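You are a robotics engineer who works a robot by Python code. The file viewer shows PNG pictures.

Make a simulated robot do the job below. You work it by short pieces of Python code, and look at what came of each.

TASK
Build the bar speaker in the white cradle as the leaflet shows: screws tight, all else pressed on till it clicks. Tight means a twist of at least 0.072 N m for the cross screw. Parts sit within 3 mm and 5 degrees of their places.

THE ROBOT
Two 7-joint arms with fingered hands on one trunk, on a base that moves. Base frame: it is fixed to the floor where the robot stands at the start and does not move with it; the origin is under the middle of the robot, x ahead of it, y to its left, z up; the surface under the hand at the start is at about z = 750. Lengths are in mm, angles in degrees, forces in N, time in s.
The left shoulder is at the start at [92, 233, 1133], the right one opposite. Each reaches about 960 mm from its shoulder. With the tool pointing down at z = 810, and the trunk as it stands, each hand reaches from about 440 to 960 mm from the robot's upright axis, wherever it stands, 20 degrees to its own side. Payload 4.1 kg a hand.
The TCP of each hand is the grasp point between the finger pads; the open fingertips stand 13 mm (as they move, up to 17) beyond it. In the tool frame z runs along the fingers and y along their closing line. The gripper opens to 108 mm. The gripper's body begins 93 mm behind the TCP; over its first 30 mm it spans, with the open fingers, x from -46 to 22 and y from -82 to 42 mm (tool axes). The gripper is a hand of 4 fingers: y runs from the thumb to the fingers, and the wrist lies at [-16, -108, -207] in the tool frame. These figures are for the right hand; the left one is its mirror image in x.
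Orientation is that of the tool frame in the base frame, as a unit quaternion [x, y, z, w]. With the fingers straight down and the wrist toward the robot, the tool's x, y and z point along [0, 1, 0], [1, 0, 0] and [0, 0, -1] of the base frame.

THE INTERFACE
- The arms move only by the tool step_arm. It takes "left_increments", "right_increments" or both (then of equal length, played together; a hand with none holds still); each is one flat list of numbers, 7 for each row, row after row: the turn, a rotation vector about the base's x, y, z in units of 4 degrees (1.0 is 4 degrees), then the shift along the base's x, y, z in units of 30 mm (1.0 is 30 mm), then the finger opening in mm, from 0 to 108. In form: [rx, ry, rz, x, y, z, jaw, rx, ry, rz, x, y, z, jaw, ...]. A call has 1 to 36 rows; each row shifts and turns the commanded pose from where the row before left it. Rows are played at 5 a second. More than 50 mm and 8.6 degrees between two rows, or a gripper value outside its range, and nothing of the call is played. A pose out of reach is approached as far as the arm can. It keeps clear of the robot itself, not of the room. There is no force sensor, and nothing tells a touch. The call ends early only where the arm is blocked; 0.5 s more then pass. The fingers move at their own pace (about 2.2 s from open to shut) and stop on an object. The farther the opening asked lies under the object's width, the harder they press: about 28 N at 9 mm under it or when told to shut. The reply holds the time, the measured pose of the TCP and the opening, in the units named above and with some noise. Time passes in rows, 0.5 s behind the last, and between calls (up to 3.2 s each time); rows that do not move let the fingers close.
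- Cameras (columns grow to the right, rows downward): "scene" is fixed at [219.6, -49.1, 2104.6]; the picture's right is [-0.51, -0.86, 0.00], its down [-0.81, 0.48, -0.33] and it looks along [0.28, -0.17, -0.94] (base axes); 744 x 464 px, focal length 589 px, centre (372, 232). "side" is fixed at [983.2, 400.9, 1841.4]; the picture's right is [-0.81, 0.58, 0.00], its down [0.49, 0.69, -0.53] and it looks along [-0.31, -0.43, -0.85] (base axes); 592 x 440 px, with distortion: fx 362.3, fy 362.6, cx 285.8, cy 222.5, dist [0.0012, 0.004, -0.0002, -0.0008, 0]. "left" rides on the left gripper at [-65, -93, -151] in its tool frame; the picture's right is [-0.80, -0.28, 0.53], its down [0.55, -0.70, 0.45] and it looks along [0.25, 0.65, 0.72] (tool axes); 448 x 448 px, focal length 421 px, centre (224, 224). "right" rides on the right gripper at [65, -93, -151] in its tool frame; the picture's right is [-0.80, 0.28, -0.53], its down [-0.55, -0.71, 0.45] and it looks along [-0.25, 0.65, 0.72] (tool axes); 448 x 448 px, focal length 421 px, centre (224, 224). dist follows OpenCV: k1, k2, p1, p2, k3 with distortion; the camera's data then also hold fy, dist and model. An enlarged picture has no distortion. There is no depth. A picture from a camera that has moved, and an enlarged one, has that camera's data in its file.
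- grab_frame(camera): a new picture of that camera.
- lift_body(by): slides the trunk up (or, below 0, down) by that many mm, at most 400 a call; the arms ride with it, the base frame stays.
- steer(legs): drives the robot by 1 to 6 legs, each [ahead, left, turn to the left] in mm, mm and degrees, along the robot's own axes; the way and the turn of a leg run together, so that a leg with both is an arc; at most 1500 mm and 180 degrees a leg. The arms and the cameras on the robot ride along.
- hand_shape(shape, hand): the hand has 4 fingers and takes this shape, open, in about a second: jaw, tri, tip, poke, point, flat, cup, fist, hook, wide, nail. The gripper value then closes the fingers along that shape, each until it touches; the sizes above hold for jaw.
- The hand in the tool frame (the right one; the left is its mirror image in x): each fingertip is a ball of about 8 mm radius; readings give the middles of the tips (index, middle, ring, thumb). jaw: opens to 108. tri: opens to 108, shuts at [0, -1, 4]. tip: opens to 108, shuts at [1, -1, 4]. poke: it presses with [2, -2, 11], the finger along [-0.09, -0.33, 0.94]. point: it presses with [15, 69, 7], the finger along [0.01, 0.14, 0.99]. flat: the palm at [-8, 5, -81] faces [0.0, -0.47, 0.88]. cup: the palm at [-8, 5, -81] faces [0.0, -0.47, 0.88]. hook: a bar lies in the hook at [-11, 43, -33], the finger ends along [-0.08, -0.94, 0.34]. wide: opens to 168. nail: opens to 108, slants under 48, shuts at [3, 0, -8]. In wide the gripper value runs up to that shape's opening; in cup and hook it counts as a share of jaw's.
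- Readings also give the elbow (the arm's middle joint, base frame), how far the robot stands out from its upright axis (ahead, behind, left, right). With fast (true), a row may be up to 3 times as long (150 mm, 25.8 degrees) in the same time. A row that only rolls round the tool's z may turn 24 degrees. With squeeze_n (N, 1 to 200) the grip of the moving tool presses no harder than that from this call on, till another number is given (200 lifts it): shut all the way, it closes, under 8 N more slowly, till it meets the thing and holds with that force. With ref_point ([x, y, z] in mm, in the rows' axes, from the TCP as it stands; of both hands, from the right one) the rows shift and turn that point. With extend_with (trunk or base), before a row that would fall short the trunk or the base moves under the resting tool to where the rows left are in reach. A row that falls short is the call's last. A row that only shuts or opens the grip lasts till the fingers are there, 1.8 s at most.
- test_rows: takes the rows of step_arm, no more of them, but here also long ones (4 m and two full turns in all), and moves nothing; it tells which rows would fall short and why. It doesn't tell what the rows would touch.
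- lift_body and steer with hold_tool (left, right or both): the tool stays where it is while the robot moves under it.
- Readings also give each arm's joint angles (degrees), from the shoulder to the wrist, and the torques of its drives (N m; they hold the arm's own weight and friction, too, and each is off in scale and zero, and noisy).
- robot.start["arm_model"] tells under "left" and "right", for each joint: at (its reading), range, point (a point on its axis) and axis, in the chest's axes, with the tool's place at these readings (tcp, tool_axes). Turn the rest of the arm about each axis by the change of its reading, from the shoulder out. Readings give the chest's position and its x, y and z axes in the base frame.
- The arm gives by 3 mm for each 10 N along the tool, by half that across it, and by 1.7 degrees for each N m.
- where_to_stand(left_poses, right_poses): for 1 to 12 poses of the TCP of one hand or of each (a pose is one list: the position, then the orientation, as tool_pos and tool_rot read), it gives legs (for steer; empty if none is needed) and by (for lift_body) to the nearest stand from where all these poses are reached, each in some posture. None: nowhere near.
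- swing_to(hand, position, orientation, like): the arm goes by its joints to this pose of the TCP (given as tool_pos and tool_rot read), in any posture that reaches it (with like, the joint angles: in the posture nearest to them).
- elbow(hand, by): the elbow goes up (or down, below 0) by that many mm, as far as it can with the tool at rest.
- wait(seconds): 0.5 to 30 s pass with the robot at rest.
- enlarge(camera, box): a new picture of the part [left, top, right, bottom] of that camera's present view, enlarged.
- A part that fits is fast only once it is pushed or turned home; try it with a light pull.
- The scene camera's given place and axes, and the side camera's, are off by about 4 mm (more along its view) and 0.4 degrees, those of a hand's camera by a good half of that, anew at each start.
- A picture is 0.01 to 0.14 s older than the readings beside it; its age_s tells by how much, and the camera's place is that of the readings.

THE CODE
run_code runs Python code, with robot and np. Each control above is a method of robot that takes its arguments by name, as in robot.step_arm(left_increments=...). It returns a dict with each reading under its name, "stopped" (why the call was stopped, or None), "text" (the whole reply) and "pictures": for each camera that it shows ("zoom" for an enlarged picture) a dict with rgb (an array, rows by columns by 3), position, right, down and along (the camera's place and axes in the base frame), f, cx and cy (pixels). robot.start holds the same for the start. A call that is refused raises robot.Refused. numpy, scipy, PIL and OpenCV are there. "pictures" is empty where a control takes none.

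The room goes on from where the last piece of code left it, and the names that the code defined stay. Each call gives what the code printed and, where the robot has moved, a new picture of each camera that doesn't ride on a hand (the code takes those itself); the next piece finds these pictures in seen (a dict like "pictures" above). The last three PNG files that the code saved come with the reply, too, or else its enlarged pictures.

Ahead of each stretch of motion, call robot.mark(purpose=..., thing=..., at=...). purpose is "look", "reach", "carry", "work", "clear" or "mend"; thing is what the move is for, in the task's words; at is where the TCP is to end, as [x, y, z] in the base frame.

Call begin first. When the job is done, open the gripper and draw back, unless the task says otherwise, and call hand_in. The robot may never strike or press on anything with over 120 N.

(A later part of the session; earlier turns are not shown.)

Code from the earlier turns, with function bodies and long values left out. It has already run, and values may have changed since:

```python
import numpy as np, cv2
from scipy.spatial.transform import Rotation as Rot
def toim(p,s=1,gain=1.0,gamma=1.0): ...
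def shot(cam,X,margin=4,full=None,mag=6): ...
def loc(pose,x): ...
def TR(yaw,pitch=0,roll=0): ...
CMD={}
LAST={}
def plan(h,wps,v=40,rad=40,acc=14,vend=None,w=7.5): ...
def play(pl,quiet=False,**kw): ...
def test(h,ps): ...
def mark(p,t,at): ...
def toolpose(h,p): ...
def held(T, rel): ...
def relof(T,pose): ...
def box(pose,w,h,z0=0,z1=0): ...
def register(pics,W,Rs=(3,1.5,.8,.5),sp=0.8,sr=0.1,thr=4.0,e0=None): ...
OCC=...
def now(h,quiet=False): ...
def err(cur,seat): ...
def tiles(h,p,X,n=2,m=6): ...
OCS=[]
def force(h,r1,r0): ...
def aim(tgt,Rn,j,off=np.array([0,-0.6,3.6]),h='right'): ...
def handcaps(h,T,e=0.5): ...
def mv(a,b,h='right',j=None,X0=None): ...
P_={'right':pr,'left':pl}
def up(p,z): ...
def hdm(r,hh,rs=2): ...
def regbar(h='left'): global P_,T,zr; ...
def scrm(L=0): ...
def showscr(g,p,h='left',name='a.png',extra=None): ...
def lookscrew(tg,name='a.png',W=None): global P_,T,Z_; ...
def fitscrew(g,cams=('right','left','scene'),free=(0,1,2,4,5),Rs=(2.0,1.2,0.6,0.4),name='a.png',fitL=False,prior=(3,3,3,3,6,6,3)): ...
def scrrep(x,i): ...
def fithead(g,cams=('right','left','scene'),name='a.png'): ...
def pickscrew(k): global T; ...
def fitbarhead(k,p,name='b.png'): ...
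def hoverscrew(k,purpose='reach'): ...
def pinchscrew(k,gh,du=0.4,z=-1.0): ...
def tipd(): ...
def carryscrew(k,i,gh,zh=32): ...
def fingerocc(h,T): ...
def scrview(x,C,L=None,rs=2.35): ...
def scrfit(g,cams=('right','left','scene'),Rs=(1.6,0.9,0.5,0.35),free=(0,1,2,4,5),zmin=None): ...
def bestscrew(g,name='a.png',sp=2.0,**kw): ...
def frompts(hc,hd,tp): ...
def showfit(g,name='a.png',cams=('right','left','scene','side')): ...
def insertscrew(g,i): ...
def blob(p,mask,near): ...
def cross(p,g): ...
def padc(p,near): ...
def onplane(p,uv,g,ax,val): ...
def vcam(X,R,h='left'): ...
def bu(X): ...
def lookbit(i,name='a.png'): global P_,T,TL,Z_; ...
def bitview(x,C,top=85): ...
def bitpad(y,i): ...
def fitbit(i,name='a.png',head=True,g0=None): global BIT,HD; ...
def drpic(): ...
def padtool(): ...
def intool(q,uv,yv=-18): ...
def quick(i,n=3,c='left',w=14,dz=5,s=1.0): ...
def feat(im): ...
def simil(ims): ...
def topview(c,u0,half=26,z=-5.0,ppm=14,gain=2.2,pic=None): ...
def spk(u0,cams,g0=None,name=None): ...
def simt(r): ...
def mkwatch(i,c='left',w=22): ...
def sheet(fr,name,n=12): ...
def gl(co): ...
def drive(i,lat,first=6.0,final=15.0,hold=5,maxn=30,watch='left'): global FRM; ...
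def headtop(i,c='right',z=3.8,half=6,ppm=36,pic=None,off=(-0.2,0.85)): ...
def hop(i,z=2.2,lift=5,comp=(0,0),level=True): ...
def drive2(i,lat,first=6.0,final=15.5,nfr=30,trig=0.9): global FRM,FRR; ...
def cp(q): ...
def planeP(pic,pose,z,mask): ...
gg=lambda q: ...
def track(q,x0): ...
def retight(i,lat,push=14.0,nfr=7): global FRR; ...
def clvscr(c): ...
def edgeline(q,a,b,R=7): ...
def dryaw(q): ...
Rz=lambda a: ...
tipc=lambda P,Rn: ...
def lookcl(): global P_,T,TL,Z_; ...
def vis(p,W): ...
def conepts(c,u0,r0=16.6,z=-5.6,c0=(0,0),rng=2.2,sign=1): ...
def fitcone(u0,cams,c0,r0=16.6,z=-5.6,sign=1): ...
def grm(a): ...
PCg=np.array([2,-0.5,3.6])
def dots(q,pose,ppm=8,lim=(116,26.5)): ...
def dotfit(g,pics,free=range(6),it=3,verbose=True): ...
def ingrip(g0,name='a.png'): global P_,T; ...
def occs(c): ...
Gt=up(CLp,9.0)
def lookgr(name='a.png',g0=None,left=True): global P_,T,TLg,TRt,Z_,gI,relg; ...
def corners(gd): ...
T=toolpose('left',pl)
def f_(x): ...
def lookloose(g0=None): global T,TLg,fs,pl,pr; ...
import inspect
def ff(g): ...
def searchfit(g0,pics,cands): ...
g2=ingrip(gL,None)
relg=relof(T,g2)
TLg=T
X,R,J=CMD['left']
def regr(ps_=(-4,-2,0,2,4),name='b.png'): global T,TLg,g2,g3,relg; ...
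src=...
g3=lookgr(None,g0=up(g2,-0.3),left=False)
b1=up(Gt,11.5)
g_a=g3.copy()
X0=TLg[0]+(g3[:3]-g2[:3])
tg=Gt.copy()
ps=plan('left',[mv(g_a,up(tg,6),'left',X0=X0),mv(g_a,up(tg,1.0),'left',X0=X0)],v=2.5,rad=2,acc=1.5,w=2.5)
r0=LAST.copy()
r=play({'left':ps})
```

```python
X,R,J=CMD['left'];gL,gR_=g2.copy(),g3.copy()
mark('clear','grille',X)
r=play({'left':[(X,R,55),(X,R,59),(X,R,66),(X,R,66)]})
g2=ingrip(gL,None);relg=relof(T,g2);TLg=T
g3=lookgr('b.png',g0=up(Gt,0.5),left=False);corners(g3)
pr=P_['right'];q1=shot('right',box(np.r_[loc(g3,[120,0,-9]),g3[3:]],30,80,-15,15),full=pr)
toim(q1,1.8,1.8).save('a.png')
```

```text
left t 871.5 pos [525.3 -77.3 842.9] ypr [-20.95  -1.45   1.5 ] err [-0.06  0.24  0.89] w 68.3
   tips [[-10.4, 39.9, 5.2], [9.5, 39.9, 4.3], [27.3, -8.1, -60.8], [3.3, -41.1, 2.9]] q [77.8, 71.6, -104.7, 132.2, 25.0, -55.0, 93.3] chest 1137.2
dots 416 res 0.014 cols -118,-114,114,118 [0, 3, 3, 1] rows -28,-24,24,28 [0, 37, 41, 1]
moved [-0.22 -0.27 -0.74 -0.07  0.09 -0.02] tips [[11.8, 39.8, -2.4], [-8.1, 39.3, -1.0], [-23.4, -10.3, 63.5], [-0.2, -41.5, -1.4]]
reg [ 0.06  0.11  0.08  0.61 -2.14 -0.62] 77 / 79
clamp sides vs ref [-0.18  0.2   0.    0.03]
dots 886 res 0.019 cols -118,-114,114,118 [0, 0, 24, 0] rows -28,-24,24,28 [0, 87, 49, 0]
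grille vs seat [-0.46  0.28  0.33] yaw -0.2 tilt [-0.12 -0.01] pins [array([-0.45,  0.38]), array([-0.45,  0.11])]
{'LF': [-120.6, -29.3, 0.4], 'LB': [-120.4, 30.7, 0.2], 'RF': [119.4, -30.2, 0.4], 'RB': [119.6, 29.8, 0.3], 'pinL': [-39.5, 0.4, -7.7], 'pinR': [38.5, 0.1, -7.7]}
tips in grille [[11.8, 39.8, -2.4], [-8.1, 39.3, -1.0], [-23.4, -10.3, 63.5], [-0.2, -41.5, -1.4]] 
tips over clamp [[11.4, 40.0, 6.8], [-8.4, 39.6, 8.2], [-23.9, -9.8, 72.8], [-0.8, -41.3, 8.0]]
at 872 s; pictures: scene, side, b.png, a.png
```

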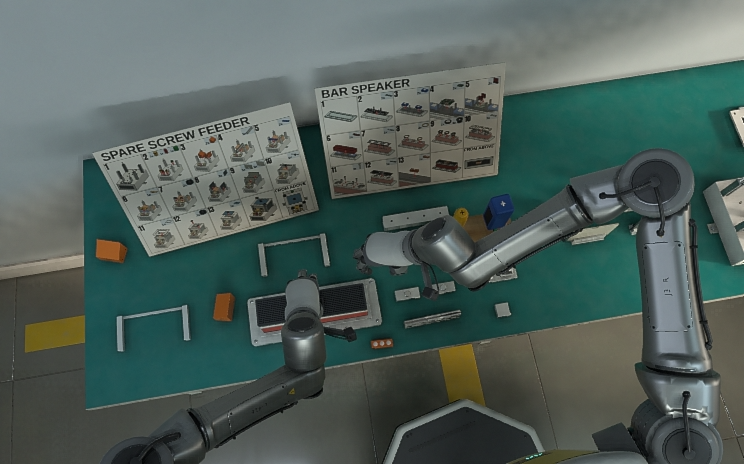

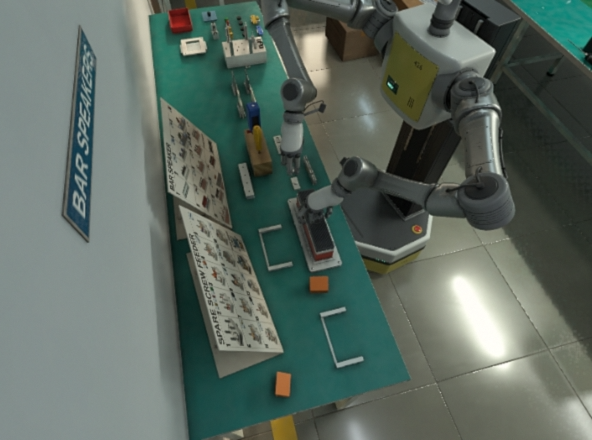

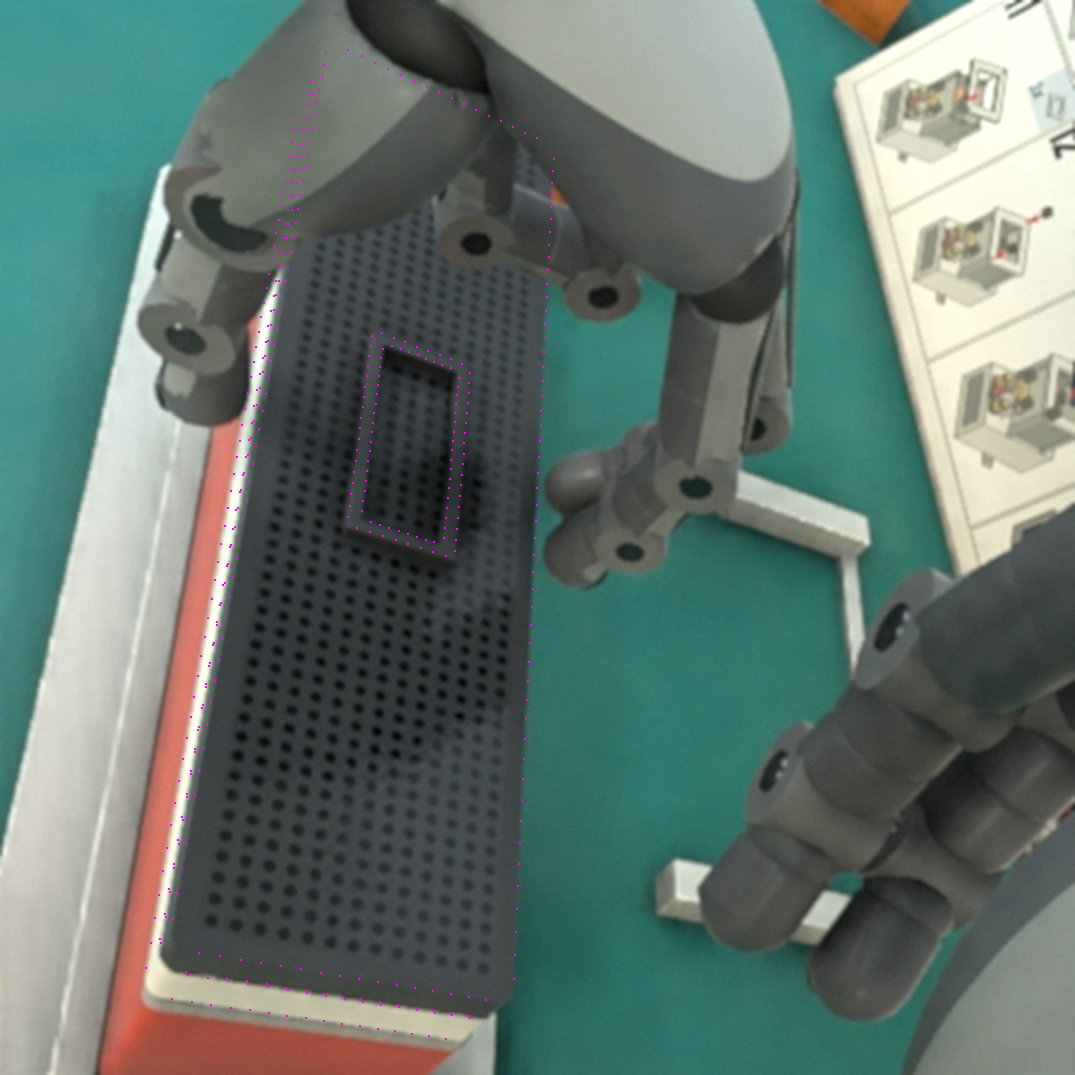

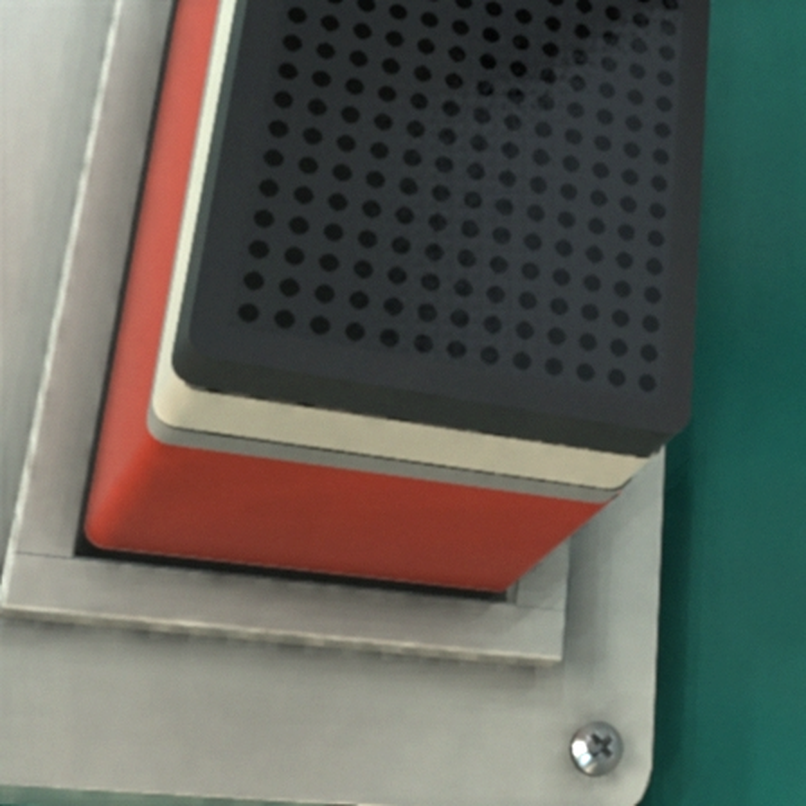

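```python
gL,gR_=g2.copy(),g3.copy();G_rest=g3.copy();GL_rest=g2.copy()
X,R,J=CMD['left']
gq=gL.copy();gq[4:]=0;Rg=TR(gL[3])
wa=aim(loc(gq,[-1,0,14.5]),Rg,40,off=np.array(PCg),h='left');wb=aim(loc(gq,[-1,0,13]),Rg,25,off=np.array(PCg),h='left');wc=aim(loc(gq,[-1,0,11]),Rg,25,off=np.array(PCg),h='left')
ps=plan('left',[(X+[0,0,14],R,66)],v=7,rad=2,acc=5,vend=3)+[(wa[0],wa[1],57),(wa[0],wa[1],48),(wa[0],wa[1],39),(wb[0],wb[1],31),wb,wc]
print(len(ps),test('left',ps),[ (round(p[0][2]-X[2],1),p[2]) for p in ps])
mark('reach','grille',ps[-1][0])
r=play({'left':ps},squeeze_n=200);rP0=LAST.copy()
g2=ingrip(gL,None);relg=relof(T,g2);TLg=T
g3=lookgr('b.png',g0=gR_,left=False);corners(g3)
```

```text
9 every row is in reach
left fingertips at the last pose, as now bent (base frame): [[559.0, -100.0, 850.0], [567.0, -83.0, 850.0], [529.0, -48.0, 915.0], [490.0, -57.0, 852.0]] [(np.float64(4.4), 66.0), (np.float64(10.2), 66.0), (np.float64(14.0), 66.0), (np.float64(15.9), 57), (np.float64(15.9), 48), (np.float64(15.9), 39), (np.float64(14.4), 31), (np.float64(14.4), 25), (np.float64(12.4), 25)]
left t 875.1 pos [526.4 -76.4 855.1] ypr [-21.92  -0.16   0.03] err [-0.32  0.3   0.73] w 25.1
   tips [[-9.5, 19.0, 4.4], [10.4, 20.2, 4.5], [27.3, -8.1, -60.8], [1.0, -19.2, 2.4]] q [80.7, 73.0, -105.5, 132.2, 29.2, -51.9, 91.1] chest 1137.4
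dots 414 res 0.011 cols -118,-114,114,118 [0, 6, 2, 1] rows -28,-24,24,28 [0, 37, 36, 1]
moved [-0.9  -0.14  0.1  -0.09  0.24  0.07] tips [[10.3, 19.1, 10.1], [-9.6, 20.2, 10.0], [-26.4, -8.0, 75.3], [-0.1, -19.2, 12.2]]
reg [ 0.08  0.1   0.05  0.56 -2.28 -0.54] 94 / 100
clamp sides vs ref [-0.18 -0.15  0.    0.26]
dots 806 res 0.017 cols -118,-114,114,118 [0, 0, 24, 0] rows -28,-24,24,28 [0, 62, 39, 0]
grille vs seat [-0.42  0.32  0.44] yaw -0.23 tilt [-0.11  0.  ] pins [array([-0.42,  0.45]), array([-0.42,  0.14])]
{'LF': [-120.5, -29.2, 0.5], 'LB': [-120.3, 30.8, 0.4], 'RF': [119.5, -30.2, 0.5], 'RB': [119.7, 29.8, 0.4], 'pinL': [-39.4, 0.4, -7.6], 'pinR': [38.6, 0.1, -7.6]}
tips in grille [[10.3, 19.1, 10.1], [-9.6, 20.2, 10.0], [-26.4, -8.0, 75.3], [-0.1, -19.2, 12.2]] 
tips over clamp [[10.0, 19.4, 19.5], [-9.9, 20.6, 19.4], [-26.8, -7.5, 84.8], [-0.6, -18.8, 21.6]]
at 875 s; pictures: scene, side, b.png
```

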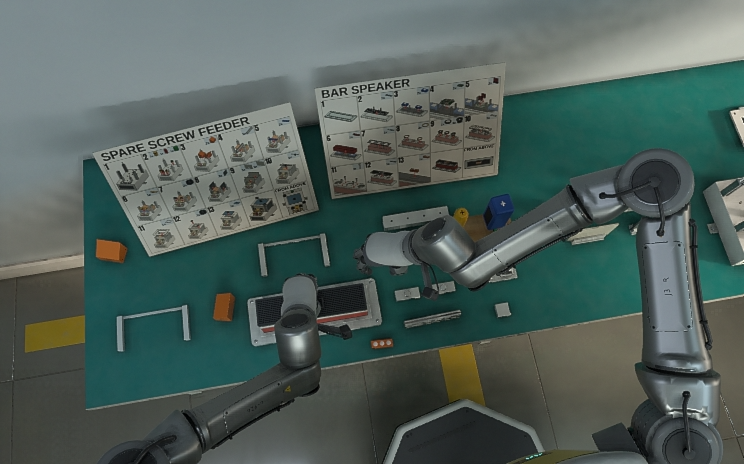

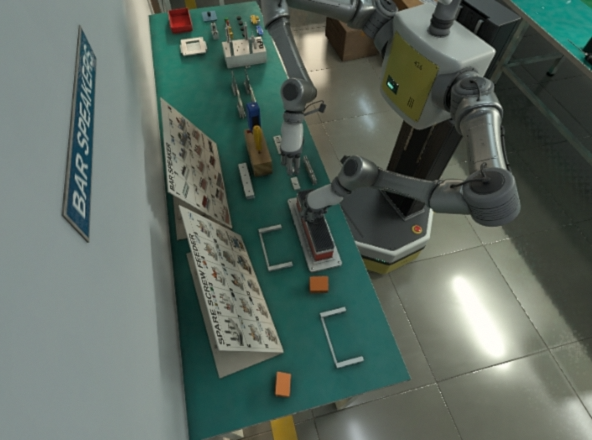

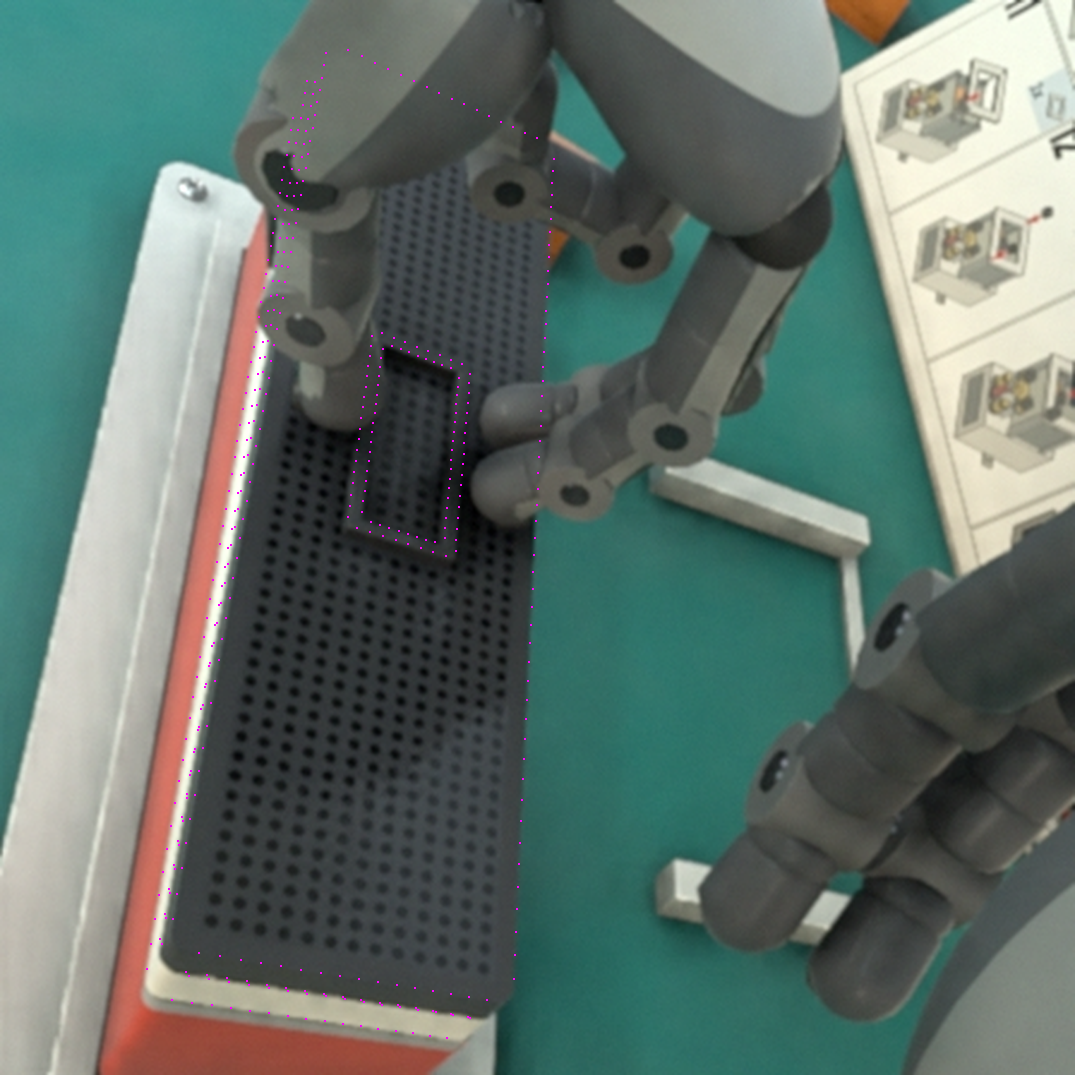

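```python
X,R,J=CMD['left'];XP=X.copy()
ps=[(XP+[0,0,-d],R,J) for d in(1.5,3,4.5,6,7.5)]
print(test('left',ps));mark('work','grille',ps[-1][0])
r=play({'left':ps});print('F',force('left',r,rP0))
g2=ingrip(gL,None);relg=relof(T,g2);TLg=T
g3=lookgr('b.png',g0=gR_,left=False);corners(g3)
```

```text
every row is in reach
left fingertips at the last pose, as now bent (base frame): [[540.0, -92.0, 843.0], [548.0, -74.0, 843.0], [529.0, -48.0, 907.0], [509.0, -68.0, 845.0]]
left t 876.3 pos [526.5 -76.8 852.6] ypr [-21.92  -0.22   0.13] err [-0.22 -0.1   5.73] w 24.1
   tips [[-10.0, 20.2, 4.2], [10.4, 20.2, 4.5], [27.3, -8.1, -60.8], [1.8, -20.8, 3.0]] q [80.2, 72.6, -105.4, 131.7, 28.9, -51.7, 91.1] chest 1136.8
F [  2.77   3.2  -13.64]
dots 415 res 0.011 cols -118,-114,114,118 [0, 6, 3, 0] rows -28,-24,24,28 [0, 36, 34, 0]
moved [ 0.56  1.21 -0.47 -0.13  0.24  0.07] tips [[11.1, 20.8, 8.5], [-9.3, 20.7, 8.2], [-26.1, -7.3, 73.6], [-0.6, -20.2, 9.9]]
reg [ 0.09  0.12  0.07  0.86 -2.38 -0.64] 90 / 90
clamp sides vs ref [ 0.91 -0.06  0.    0.24]
dots 775 res 0.016 cols -118,-114,114,118 [0, 0, 24, 0] rows -28,-24,24,28 [0, 58, 37, 0]
grille vs seat [ 0.69  0.39 -0.25] yaw -0.23 tilt [-0.12  0.1 ] pins [array([0.67, 0.52]), array([0.67, 0.2 ])]
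{'LF': [-119.4, -29.1, 0.0], 'LB': [-119.2, 30.9, -0.1], 'RF': [120.6, -30.1, -0.4], 'RB': [120.8, 29.9, -0.5], 'pinL': [-38.3, 0.5, -8.2], 'pinR': [39.7, 0.2, -8.3]}
tips in grille [[11.1, 20.8, 8.5], [-9.3, 20.7, 8.2], [-26.1, -7.3, 73.6], [-0.6, -20.2, 9.9]] 
tips over clamp [[11.9, 21.2, 17.2], [-8.5, 21.2, 16.9], [-25.3, -6.7, 82.4], [0.0, -19.8, 18.7]]
at 876 s; pictures: scene, side, b.png
```

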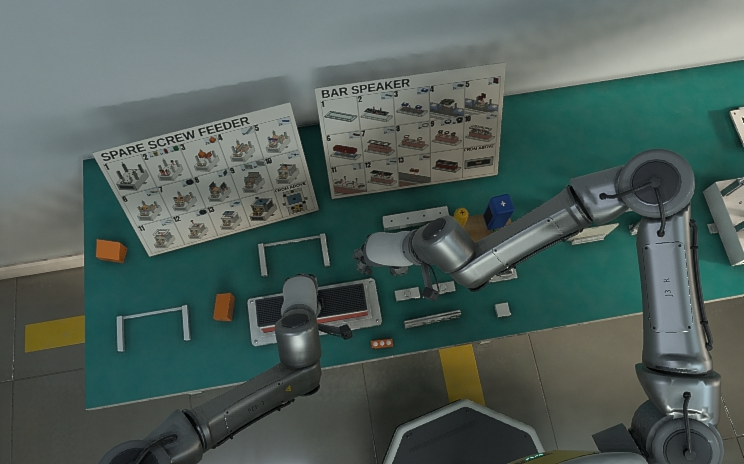

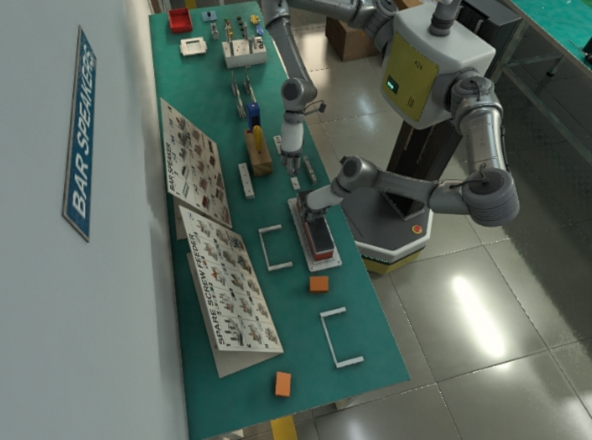

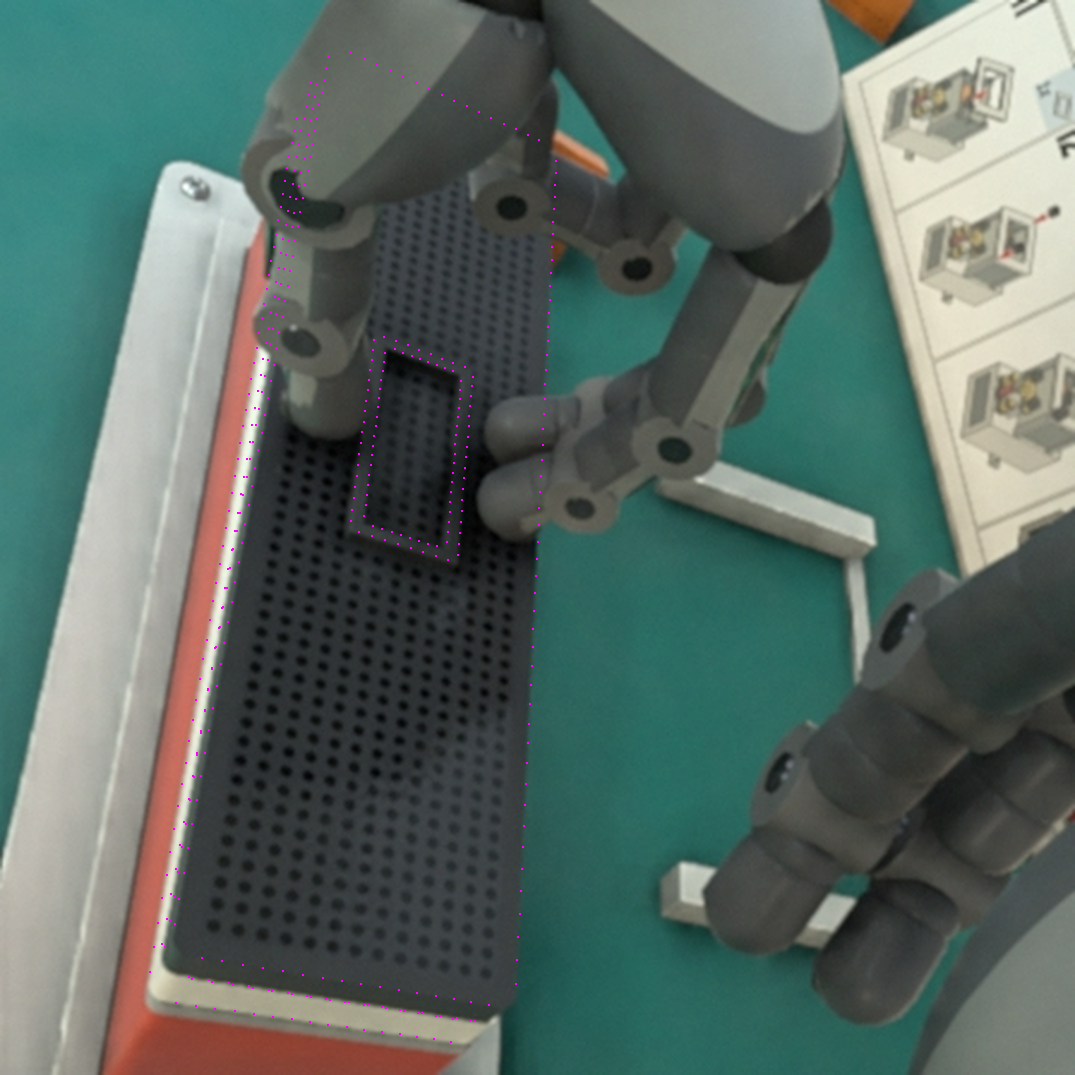

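```python
ps=[(XP+[0,0,-d],R,J) for d in(9.5,11.5,13.5,15)]
print(test('left',ps));mark('work','grille',ps[-1][0])
r=play({'left':ps});print('F',force('left',r,rP0))
g2=ingrip(gL,None);relg=relof(T,g2);TLg=T
g3=lookgr('b.png',g0=g3,left=False);corners(g3)
pr=P_['right'];q1=shot('right',box(np.r_[loc(g3,[120,0,-9]),g3[3:]],30,80,-15,15),full=pr)
toim(q1,1.8,1.8).save('a.png')
```

```text
every row is in reach
left fingertips at the last pose, as now bent (base frame): [[541.0, -93.0, 836.0], [548.0, -74.0, 836.0], [529.0, -48.0, 900.0], [507.0, -68.0, 837.0]]
left t 877.6 pos [527.9 -76.8 851.1] ypr [-22.18   0.16  -0.03] err [ 1.18 -0.1  11.73] w 26.3
   tips [[-9.4, 19.0, 4.1], [9.4, 21.2, 4.1], [27.3, -8.1, -60.8], [1.8, -20.8, 3.0]] q [80.1, 72.4, -105.3, 131.2, 29.3, -51.3, 90.7] chest 1137.5
F [  3.82   5.63 -28.19]
dots 425 res 0.011 cols -118,-114,114,118 [0, 6, 3, 1] rows -28,-24,24,28 [0, 36, 34, 1]
moved [ 0.25  1.76 -0.98 -0.04  0.24  0.07] tips [[10.7, 20.2, 8.0], [-8.1, 22.4, 8.0], [-26.1, -6.5, 73.1], [-0.5, -19.6, 9.4]]
reg [  0.02  -0.02   0.06   1.76  -0.46 -10.67] 96 / 96
clamp sides vs ref [-0.12  0.97  0.   -0.37]
dots 770 res 0.017 cols -118,-114,114,118 [0, 0, 24, 24] rows -28,-24,24,28 [0, 58, 40, 0]
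grille vs seat [ -6.59   0.64 -11.52] yaw -0.29 tilt [-0.01  0.01] pins [array([-6.59,  0.83]), array([-6.59,  0.44])]
{'LF': [-126.7, -28.8, -11.5], 'LB': [-126.4, 31.2, -11.5], 'RF': [113.3, -30.0, -11.5], 'RB': [113.6, 30.0, -11.5], 'pinL': [-45.6, 0.8, -19.5], 'pinR': [32.4, 0.4, -19.5]}
tips in grille [[10.7, 20.2, 8.0], [-8.1, 22.4, 8.0], [-26.1, -6.5, 73.1], [-0.5, -19.6, 9.4]] 
tips over clamp [[4.2, 20.8, 5.5], [-14.6, 23.1, 5.5], [-32.7, -5.7, 70.5], [-7.2, -18.9, 6.8]]
at 878 s; pictures: scene, side, b.png, a.png
```

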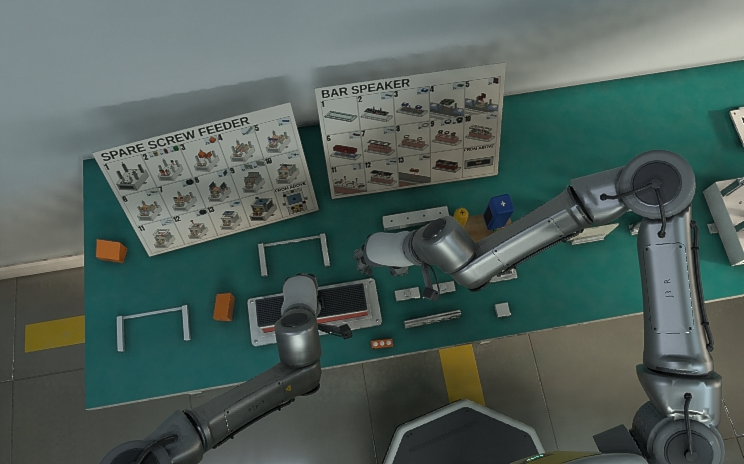

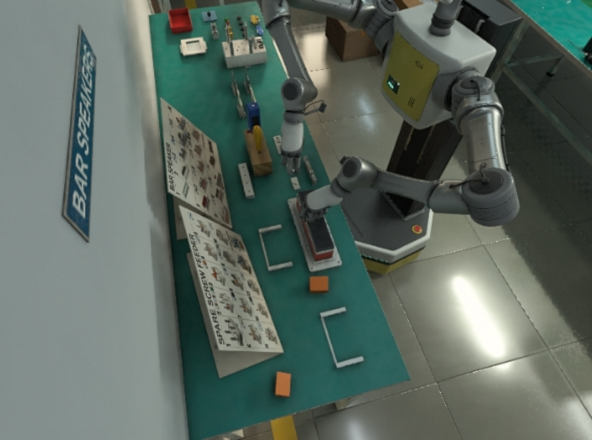

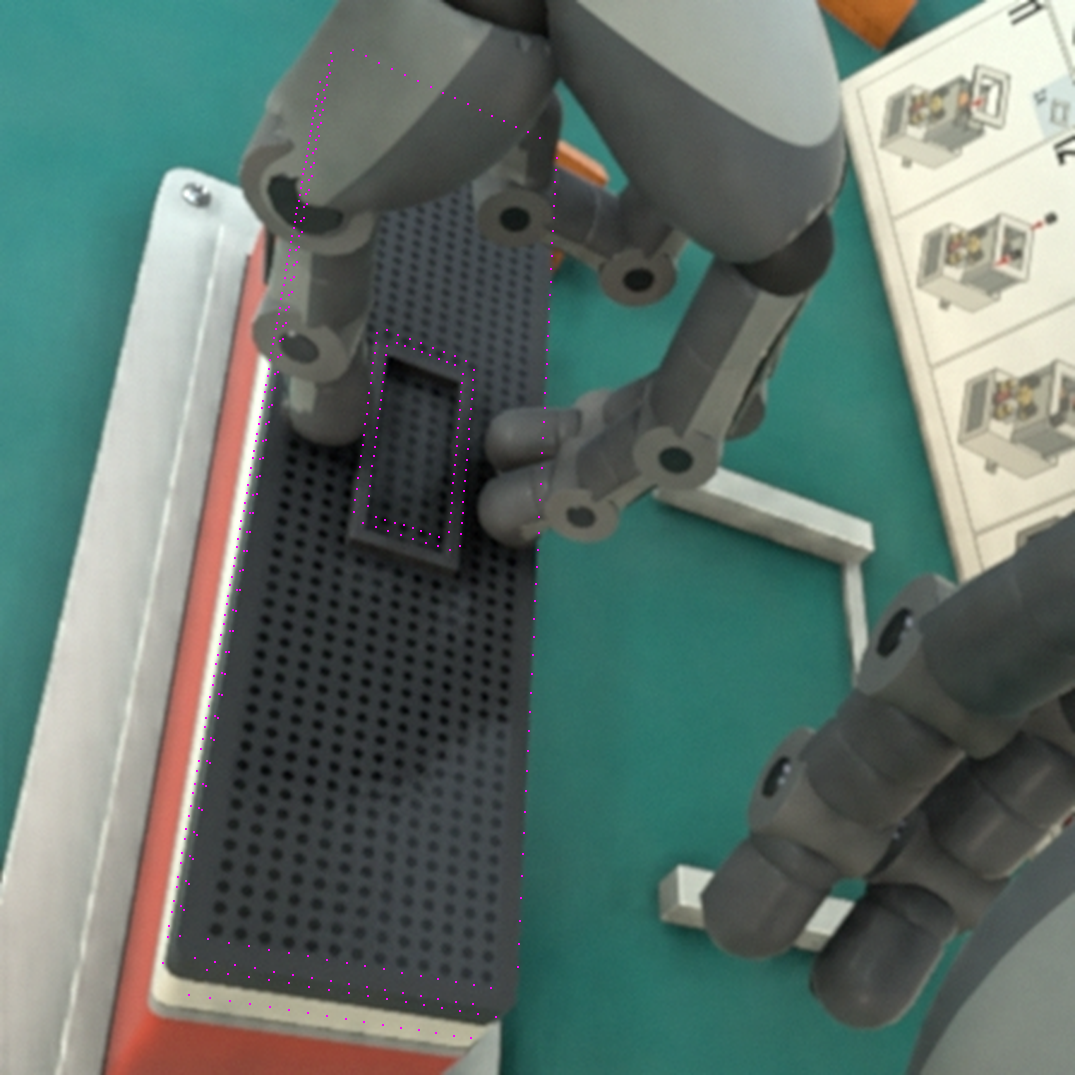

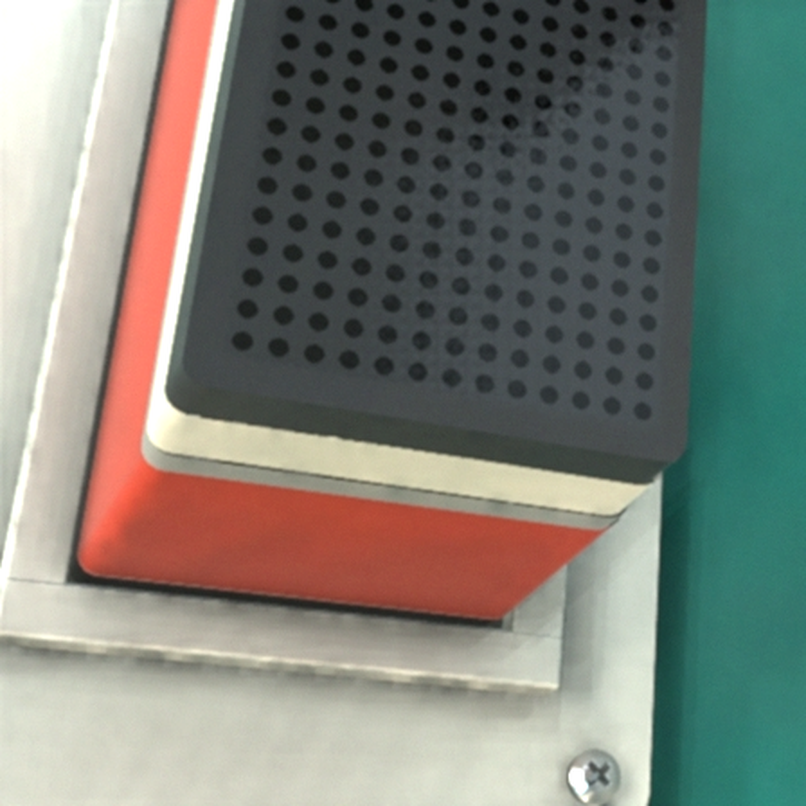

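```python
E0R=None
g3=lookgr('b.png',g0=up(G_rest,-1),left=False);corners(g3)
E0R=np.array([0.09,0.12,0.07,1.2,-2.5,-0.6])
g3b=lookgr(None,g0=up(G_rest,-1),left=False)
```

```text
reg [ 0.08  0.1   0.12  1.13 -2.67  0.25] 98 / 100
clamp sides vs ref [-0.02 -0.04  0.    0.25]
dots 764 res 0.016 cols -118,-114,114,118 [0, 0, 24, 0] rows -28,-24,24,28 [0, 59, 39, 0]
grille vs seat [-0.31  0.5  -0.56] yaw -0.23 tilt [-0.15  0.02] pins [array([-0.31,  0.62]), array([-0.31,  0.3 ])]
{'LF': [-120.4, -29.0, -0.4], 'LB': [-120.2, 31.0, -0.6], 'RF': [119.6, -30.0, -0.5], 'RB': [119.8, 30.0, -0.7], 'pinL': [-39.3, 0.6, -8.5], 'pinR': [38.7, 0.3, -8.6]}
tips in grille [[10.7, 20.2, 8.0], [-8.1, 22.4, 8.0], [-26.1, -6.5, 73.1], [-0.5, -19.6, 9.4]] 
tips over clamp [[10.5, 20.7, 16.4], [-8.3, 23.0, 16.4], [-26.4, -5.7, 81.5], [-0.9, -19.1, 17.9]]
reg [ 0.08  0.1   0.12  1.12 -2.68  0.27] 98 / 100
clamp sides vs ref [-0.02 -0.03  0.    0.25]
dots 765 res 0.017 cols -118,-114,114,118 [0, 0, 24, 0] rows -28,-24,24,28 [0, 60, 39, 0]
grille vs seat [-0.3   0.5  -0.53] yaw -0.23 tilt [-0.15  0.02] pins [array([-0.3 ,  0.62]), array([-0.3,  0.3])]
at 878 s; pictures: b.png
```

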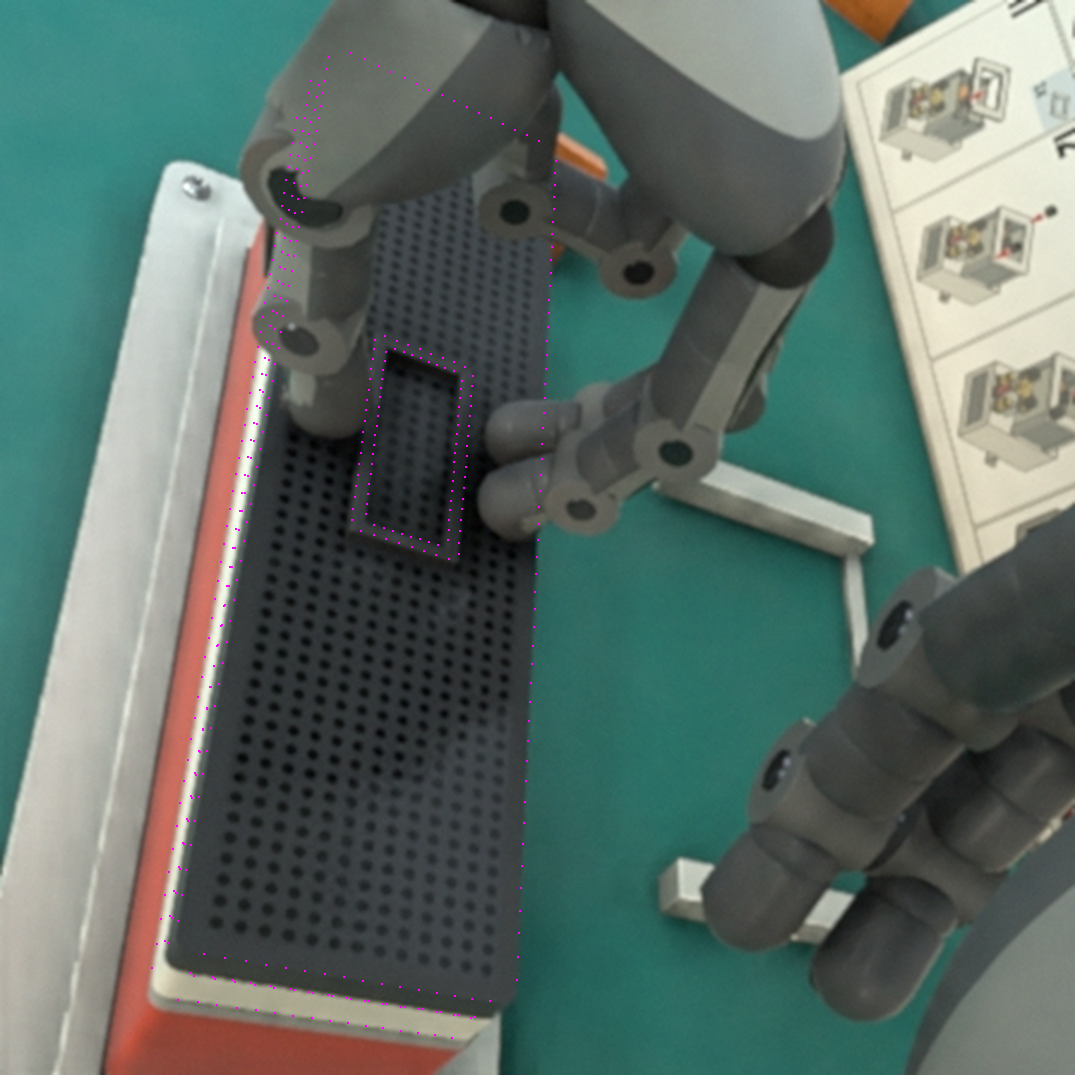

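```python
ps=[(XP+[0,0,-d],R,J) for d in(11,6,1,-2)]
print(test('left',ps));mark('clear','grille',ps[-1][0])
r=play({'left':ps});print('F',force('left',r,rP0))
g2=ingrip(gL,None);relg=relof(T,g2);TLg=T
E0R=None
g3=lookgr('b.png',g0=up(G_rest,-0.5),left=False);corners(g3)
pr=P_['right'];q1=shot('right',box(np.r_[loc(g3,[120,0,-9]),g3[3:]],30,80,-15,15),full=pr)
toim(q1,1.8,1.8).save('a.png')
```

```text
every row is in reach
left fingertips at the last pose, as now bent (base frame): [[540.0, -92.0, 853.0], [548.0, -75.0, 853.0], [529.0, -48.0, 917.0], [507.0, -68.0, 854.0]]
left t 878.8 pos [525.4 -77.7 856.9] ypr [-22.02  -0.16   0.03] err [-1.32 -1.    0.53] w 26.6
   tips [[-9.2, 20.0, 4.3], [9.4, 21.2, 4.1], [27.3, -8.1, -60.8], [1.8, -20.8, 3.0]] q [80.5, 73.1, -104.8, 132.4, 29.7, -52.3, 90.7] chest 1137.3
F [-0.09  2.75 -1.74]
dots 433 res 0.012 cols -118,-114,114,118 [0, 6, 3, 1] rows -28,-24,24,28 [0, 36, 38, 1]
moved [-0.66  1.14 -0.03 -0.07  0.2   0.01] tips [[11.1, 20.0, 13.5], [-7.5, 21.1, 13.7], [-25.4, -8.1, 78.6], [0.2, -20.8, 14.9]]
reg [ 0.09  0.11 -0.02  1.69 -2.2  -0.37] 93 / 98
clamp sides vs ref [ 0.12 -0.04  0.    0.26]
dots 829 res 0.016 cols -118,-114,114,118 [0, 0, 24, 0] rows -28,-24,24,28 [0, 60, 39, 0]
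grille vs seat [-0.14  0.42 -0.31] yaw -0.21 tilt [-0.14  0.09] pins [array([-0.16,  0.53]), array([-0.17,  0.24])]
{'LF': [-120.3, -29.2, -0.0], 'LB': [-120.0, 30.8, -0.2], 'RF': [119.7, -30.0, -0.4], 'RB': [120.0, 30.0, -0.6], 'pinL': [-39.2, 0.5, -8.2], 'pinR': [38.8, 0.2, -8.4]}
tips in grille [[11.1, 20.0, 13.5], [-7.5, 21.1, 13.7], [-25.4, -8.1, 78.6], [0.2, -20.8, 14.9]] 
tips over clamp [[11.0, 20.4, 22.1], [-7.6, 21.6, 22.3], [-25.4, -7.4, 87.4], [-0.0, -20.4, 23.6]]
at 879 s; pictures: scene, side, b.png, a.png
```

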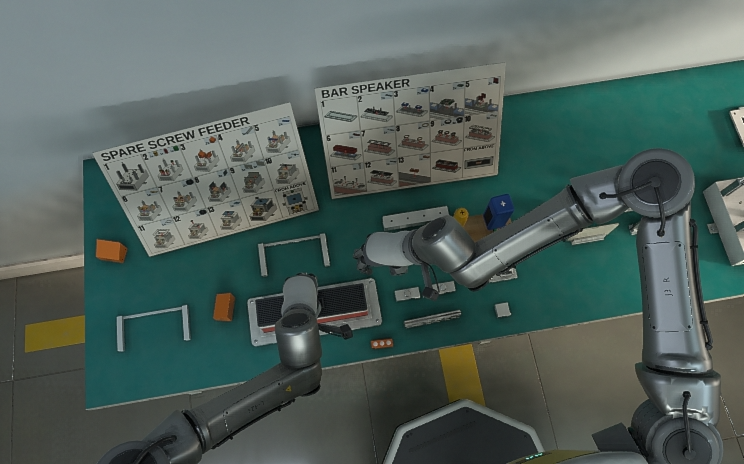

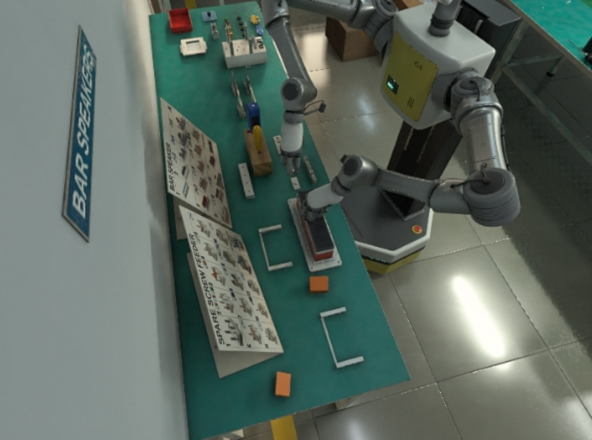

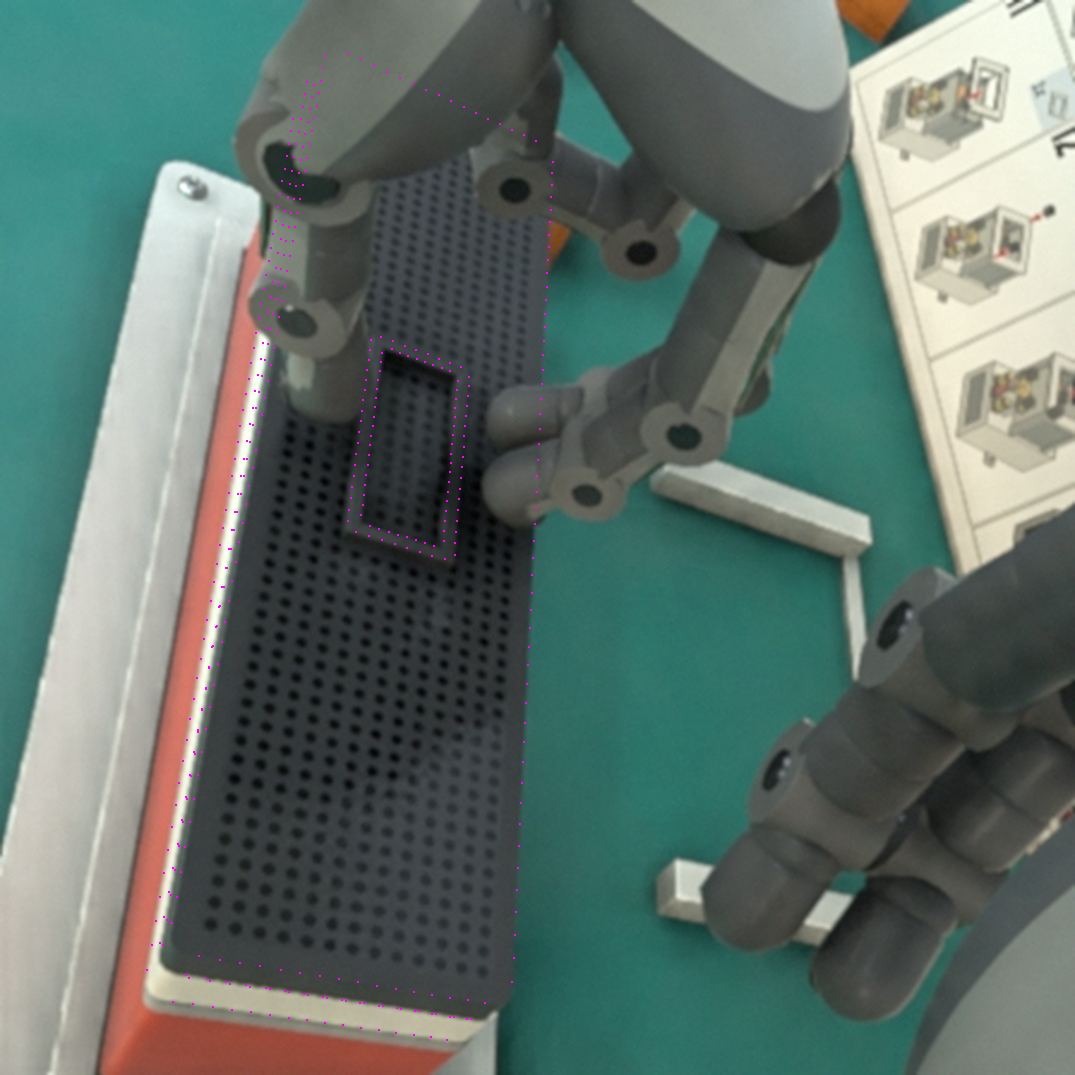

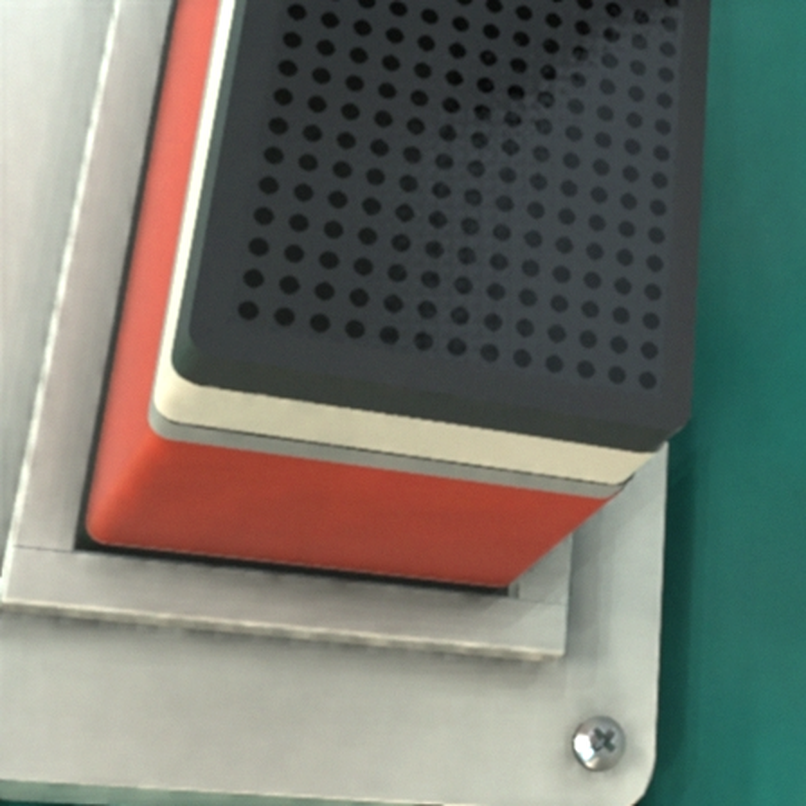

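```python
gL,gR_=g2.copy(),g3.copy();G_prs=g3.copy()
X,R,J=CMD['left']
gq=gL.copy();gq[4:]=0;Rg=TR(gL[3])@Rot.from_rotvec(np.radians([-0.8,0,0])).as_matrix()
wa=aim(loc(gq,[0,-0.6,12.5]),Rg,40,off=np.array(PCg),h='left');wc=aim(loc(gq,[0,-0.6,-2.2]),Rg,67,off=np.array(PCg),h='left')
ps=[(wa[0],wa[1],j) for j in(35,45,55,64)]+[(wa[0]+(wc[0]-wa[0])*k,wa[1],67) for k in(0.15,0.45,0.8,1)]
print(len(ps),test('left',ps))
mark('reach','grille',ps[-1][0])
r=play({'left':ps})
g2=ingrip(gL,None);relg=relof(T,g2);TLg=T
```

```text
8 every row is in reach
left fingertips at the last pose, as now bent (base frame): [[541.0, -92.0, 837.0], [548.0, -75.0, 837.0], [528.0, -48.0, 900.0], [507.0, -67.0, 837.0]]
left t 882.0 pos [525.5 -77.  839.7] ypr [-22.02  -0.51  -0.07] err [-1.14 -0.25 -0.25] w 66.4
   tips [[-10.0, 40.8, 5.5], [9.2, 41.2, 3.5], [27.3, -8.1, -60.8], [3.6, -40.3, 2.7]] q [77.6, 72.2, -104.5, 131.2, 26.2, -51.9, 92.0] chest 1137.4
dots 428 res 0.014 cols -118,-114,114,118 [0, 4, 4, 1] rows -28,-24,24,28 [0, 34, 42, 1]
moved [-0.43 -0.56 -0.56  0.01  0.25  0.04] tips [[11.2, 40.7, -4.7], [-8.0, 41.0, -2.8], [-26.1, -8.6, 61.2], [-2.1, -40.4, -2.4]]
at 882 s; pictures: scene, side, 6914_zoom.png, 6915_zoom.png, 6916_zoom.png
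```

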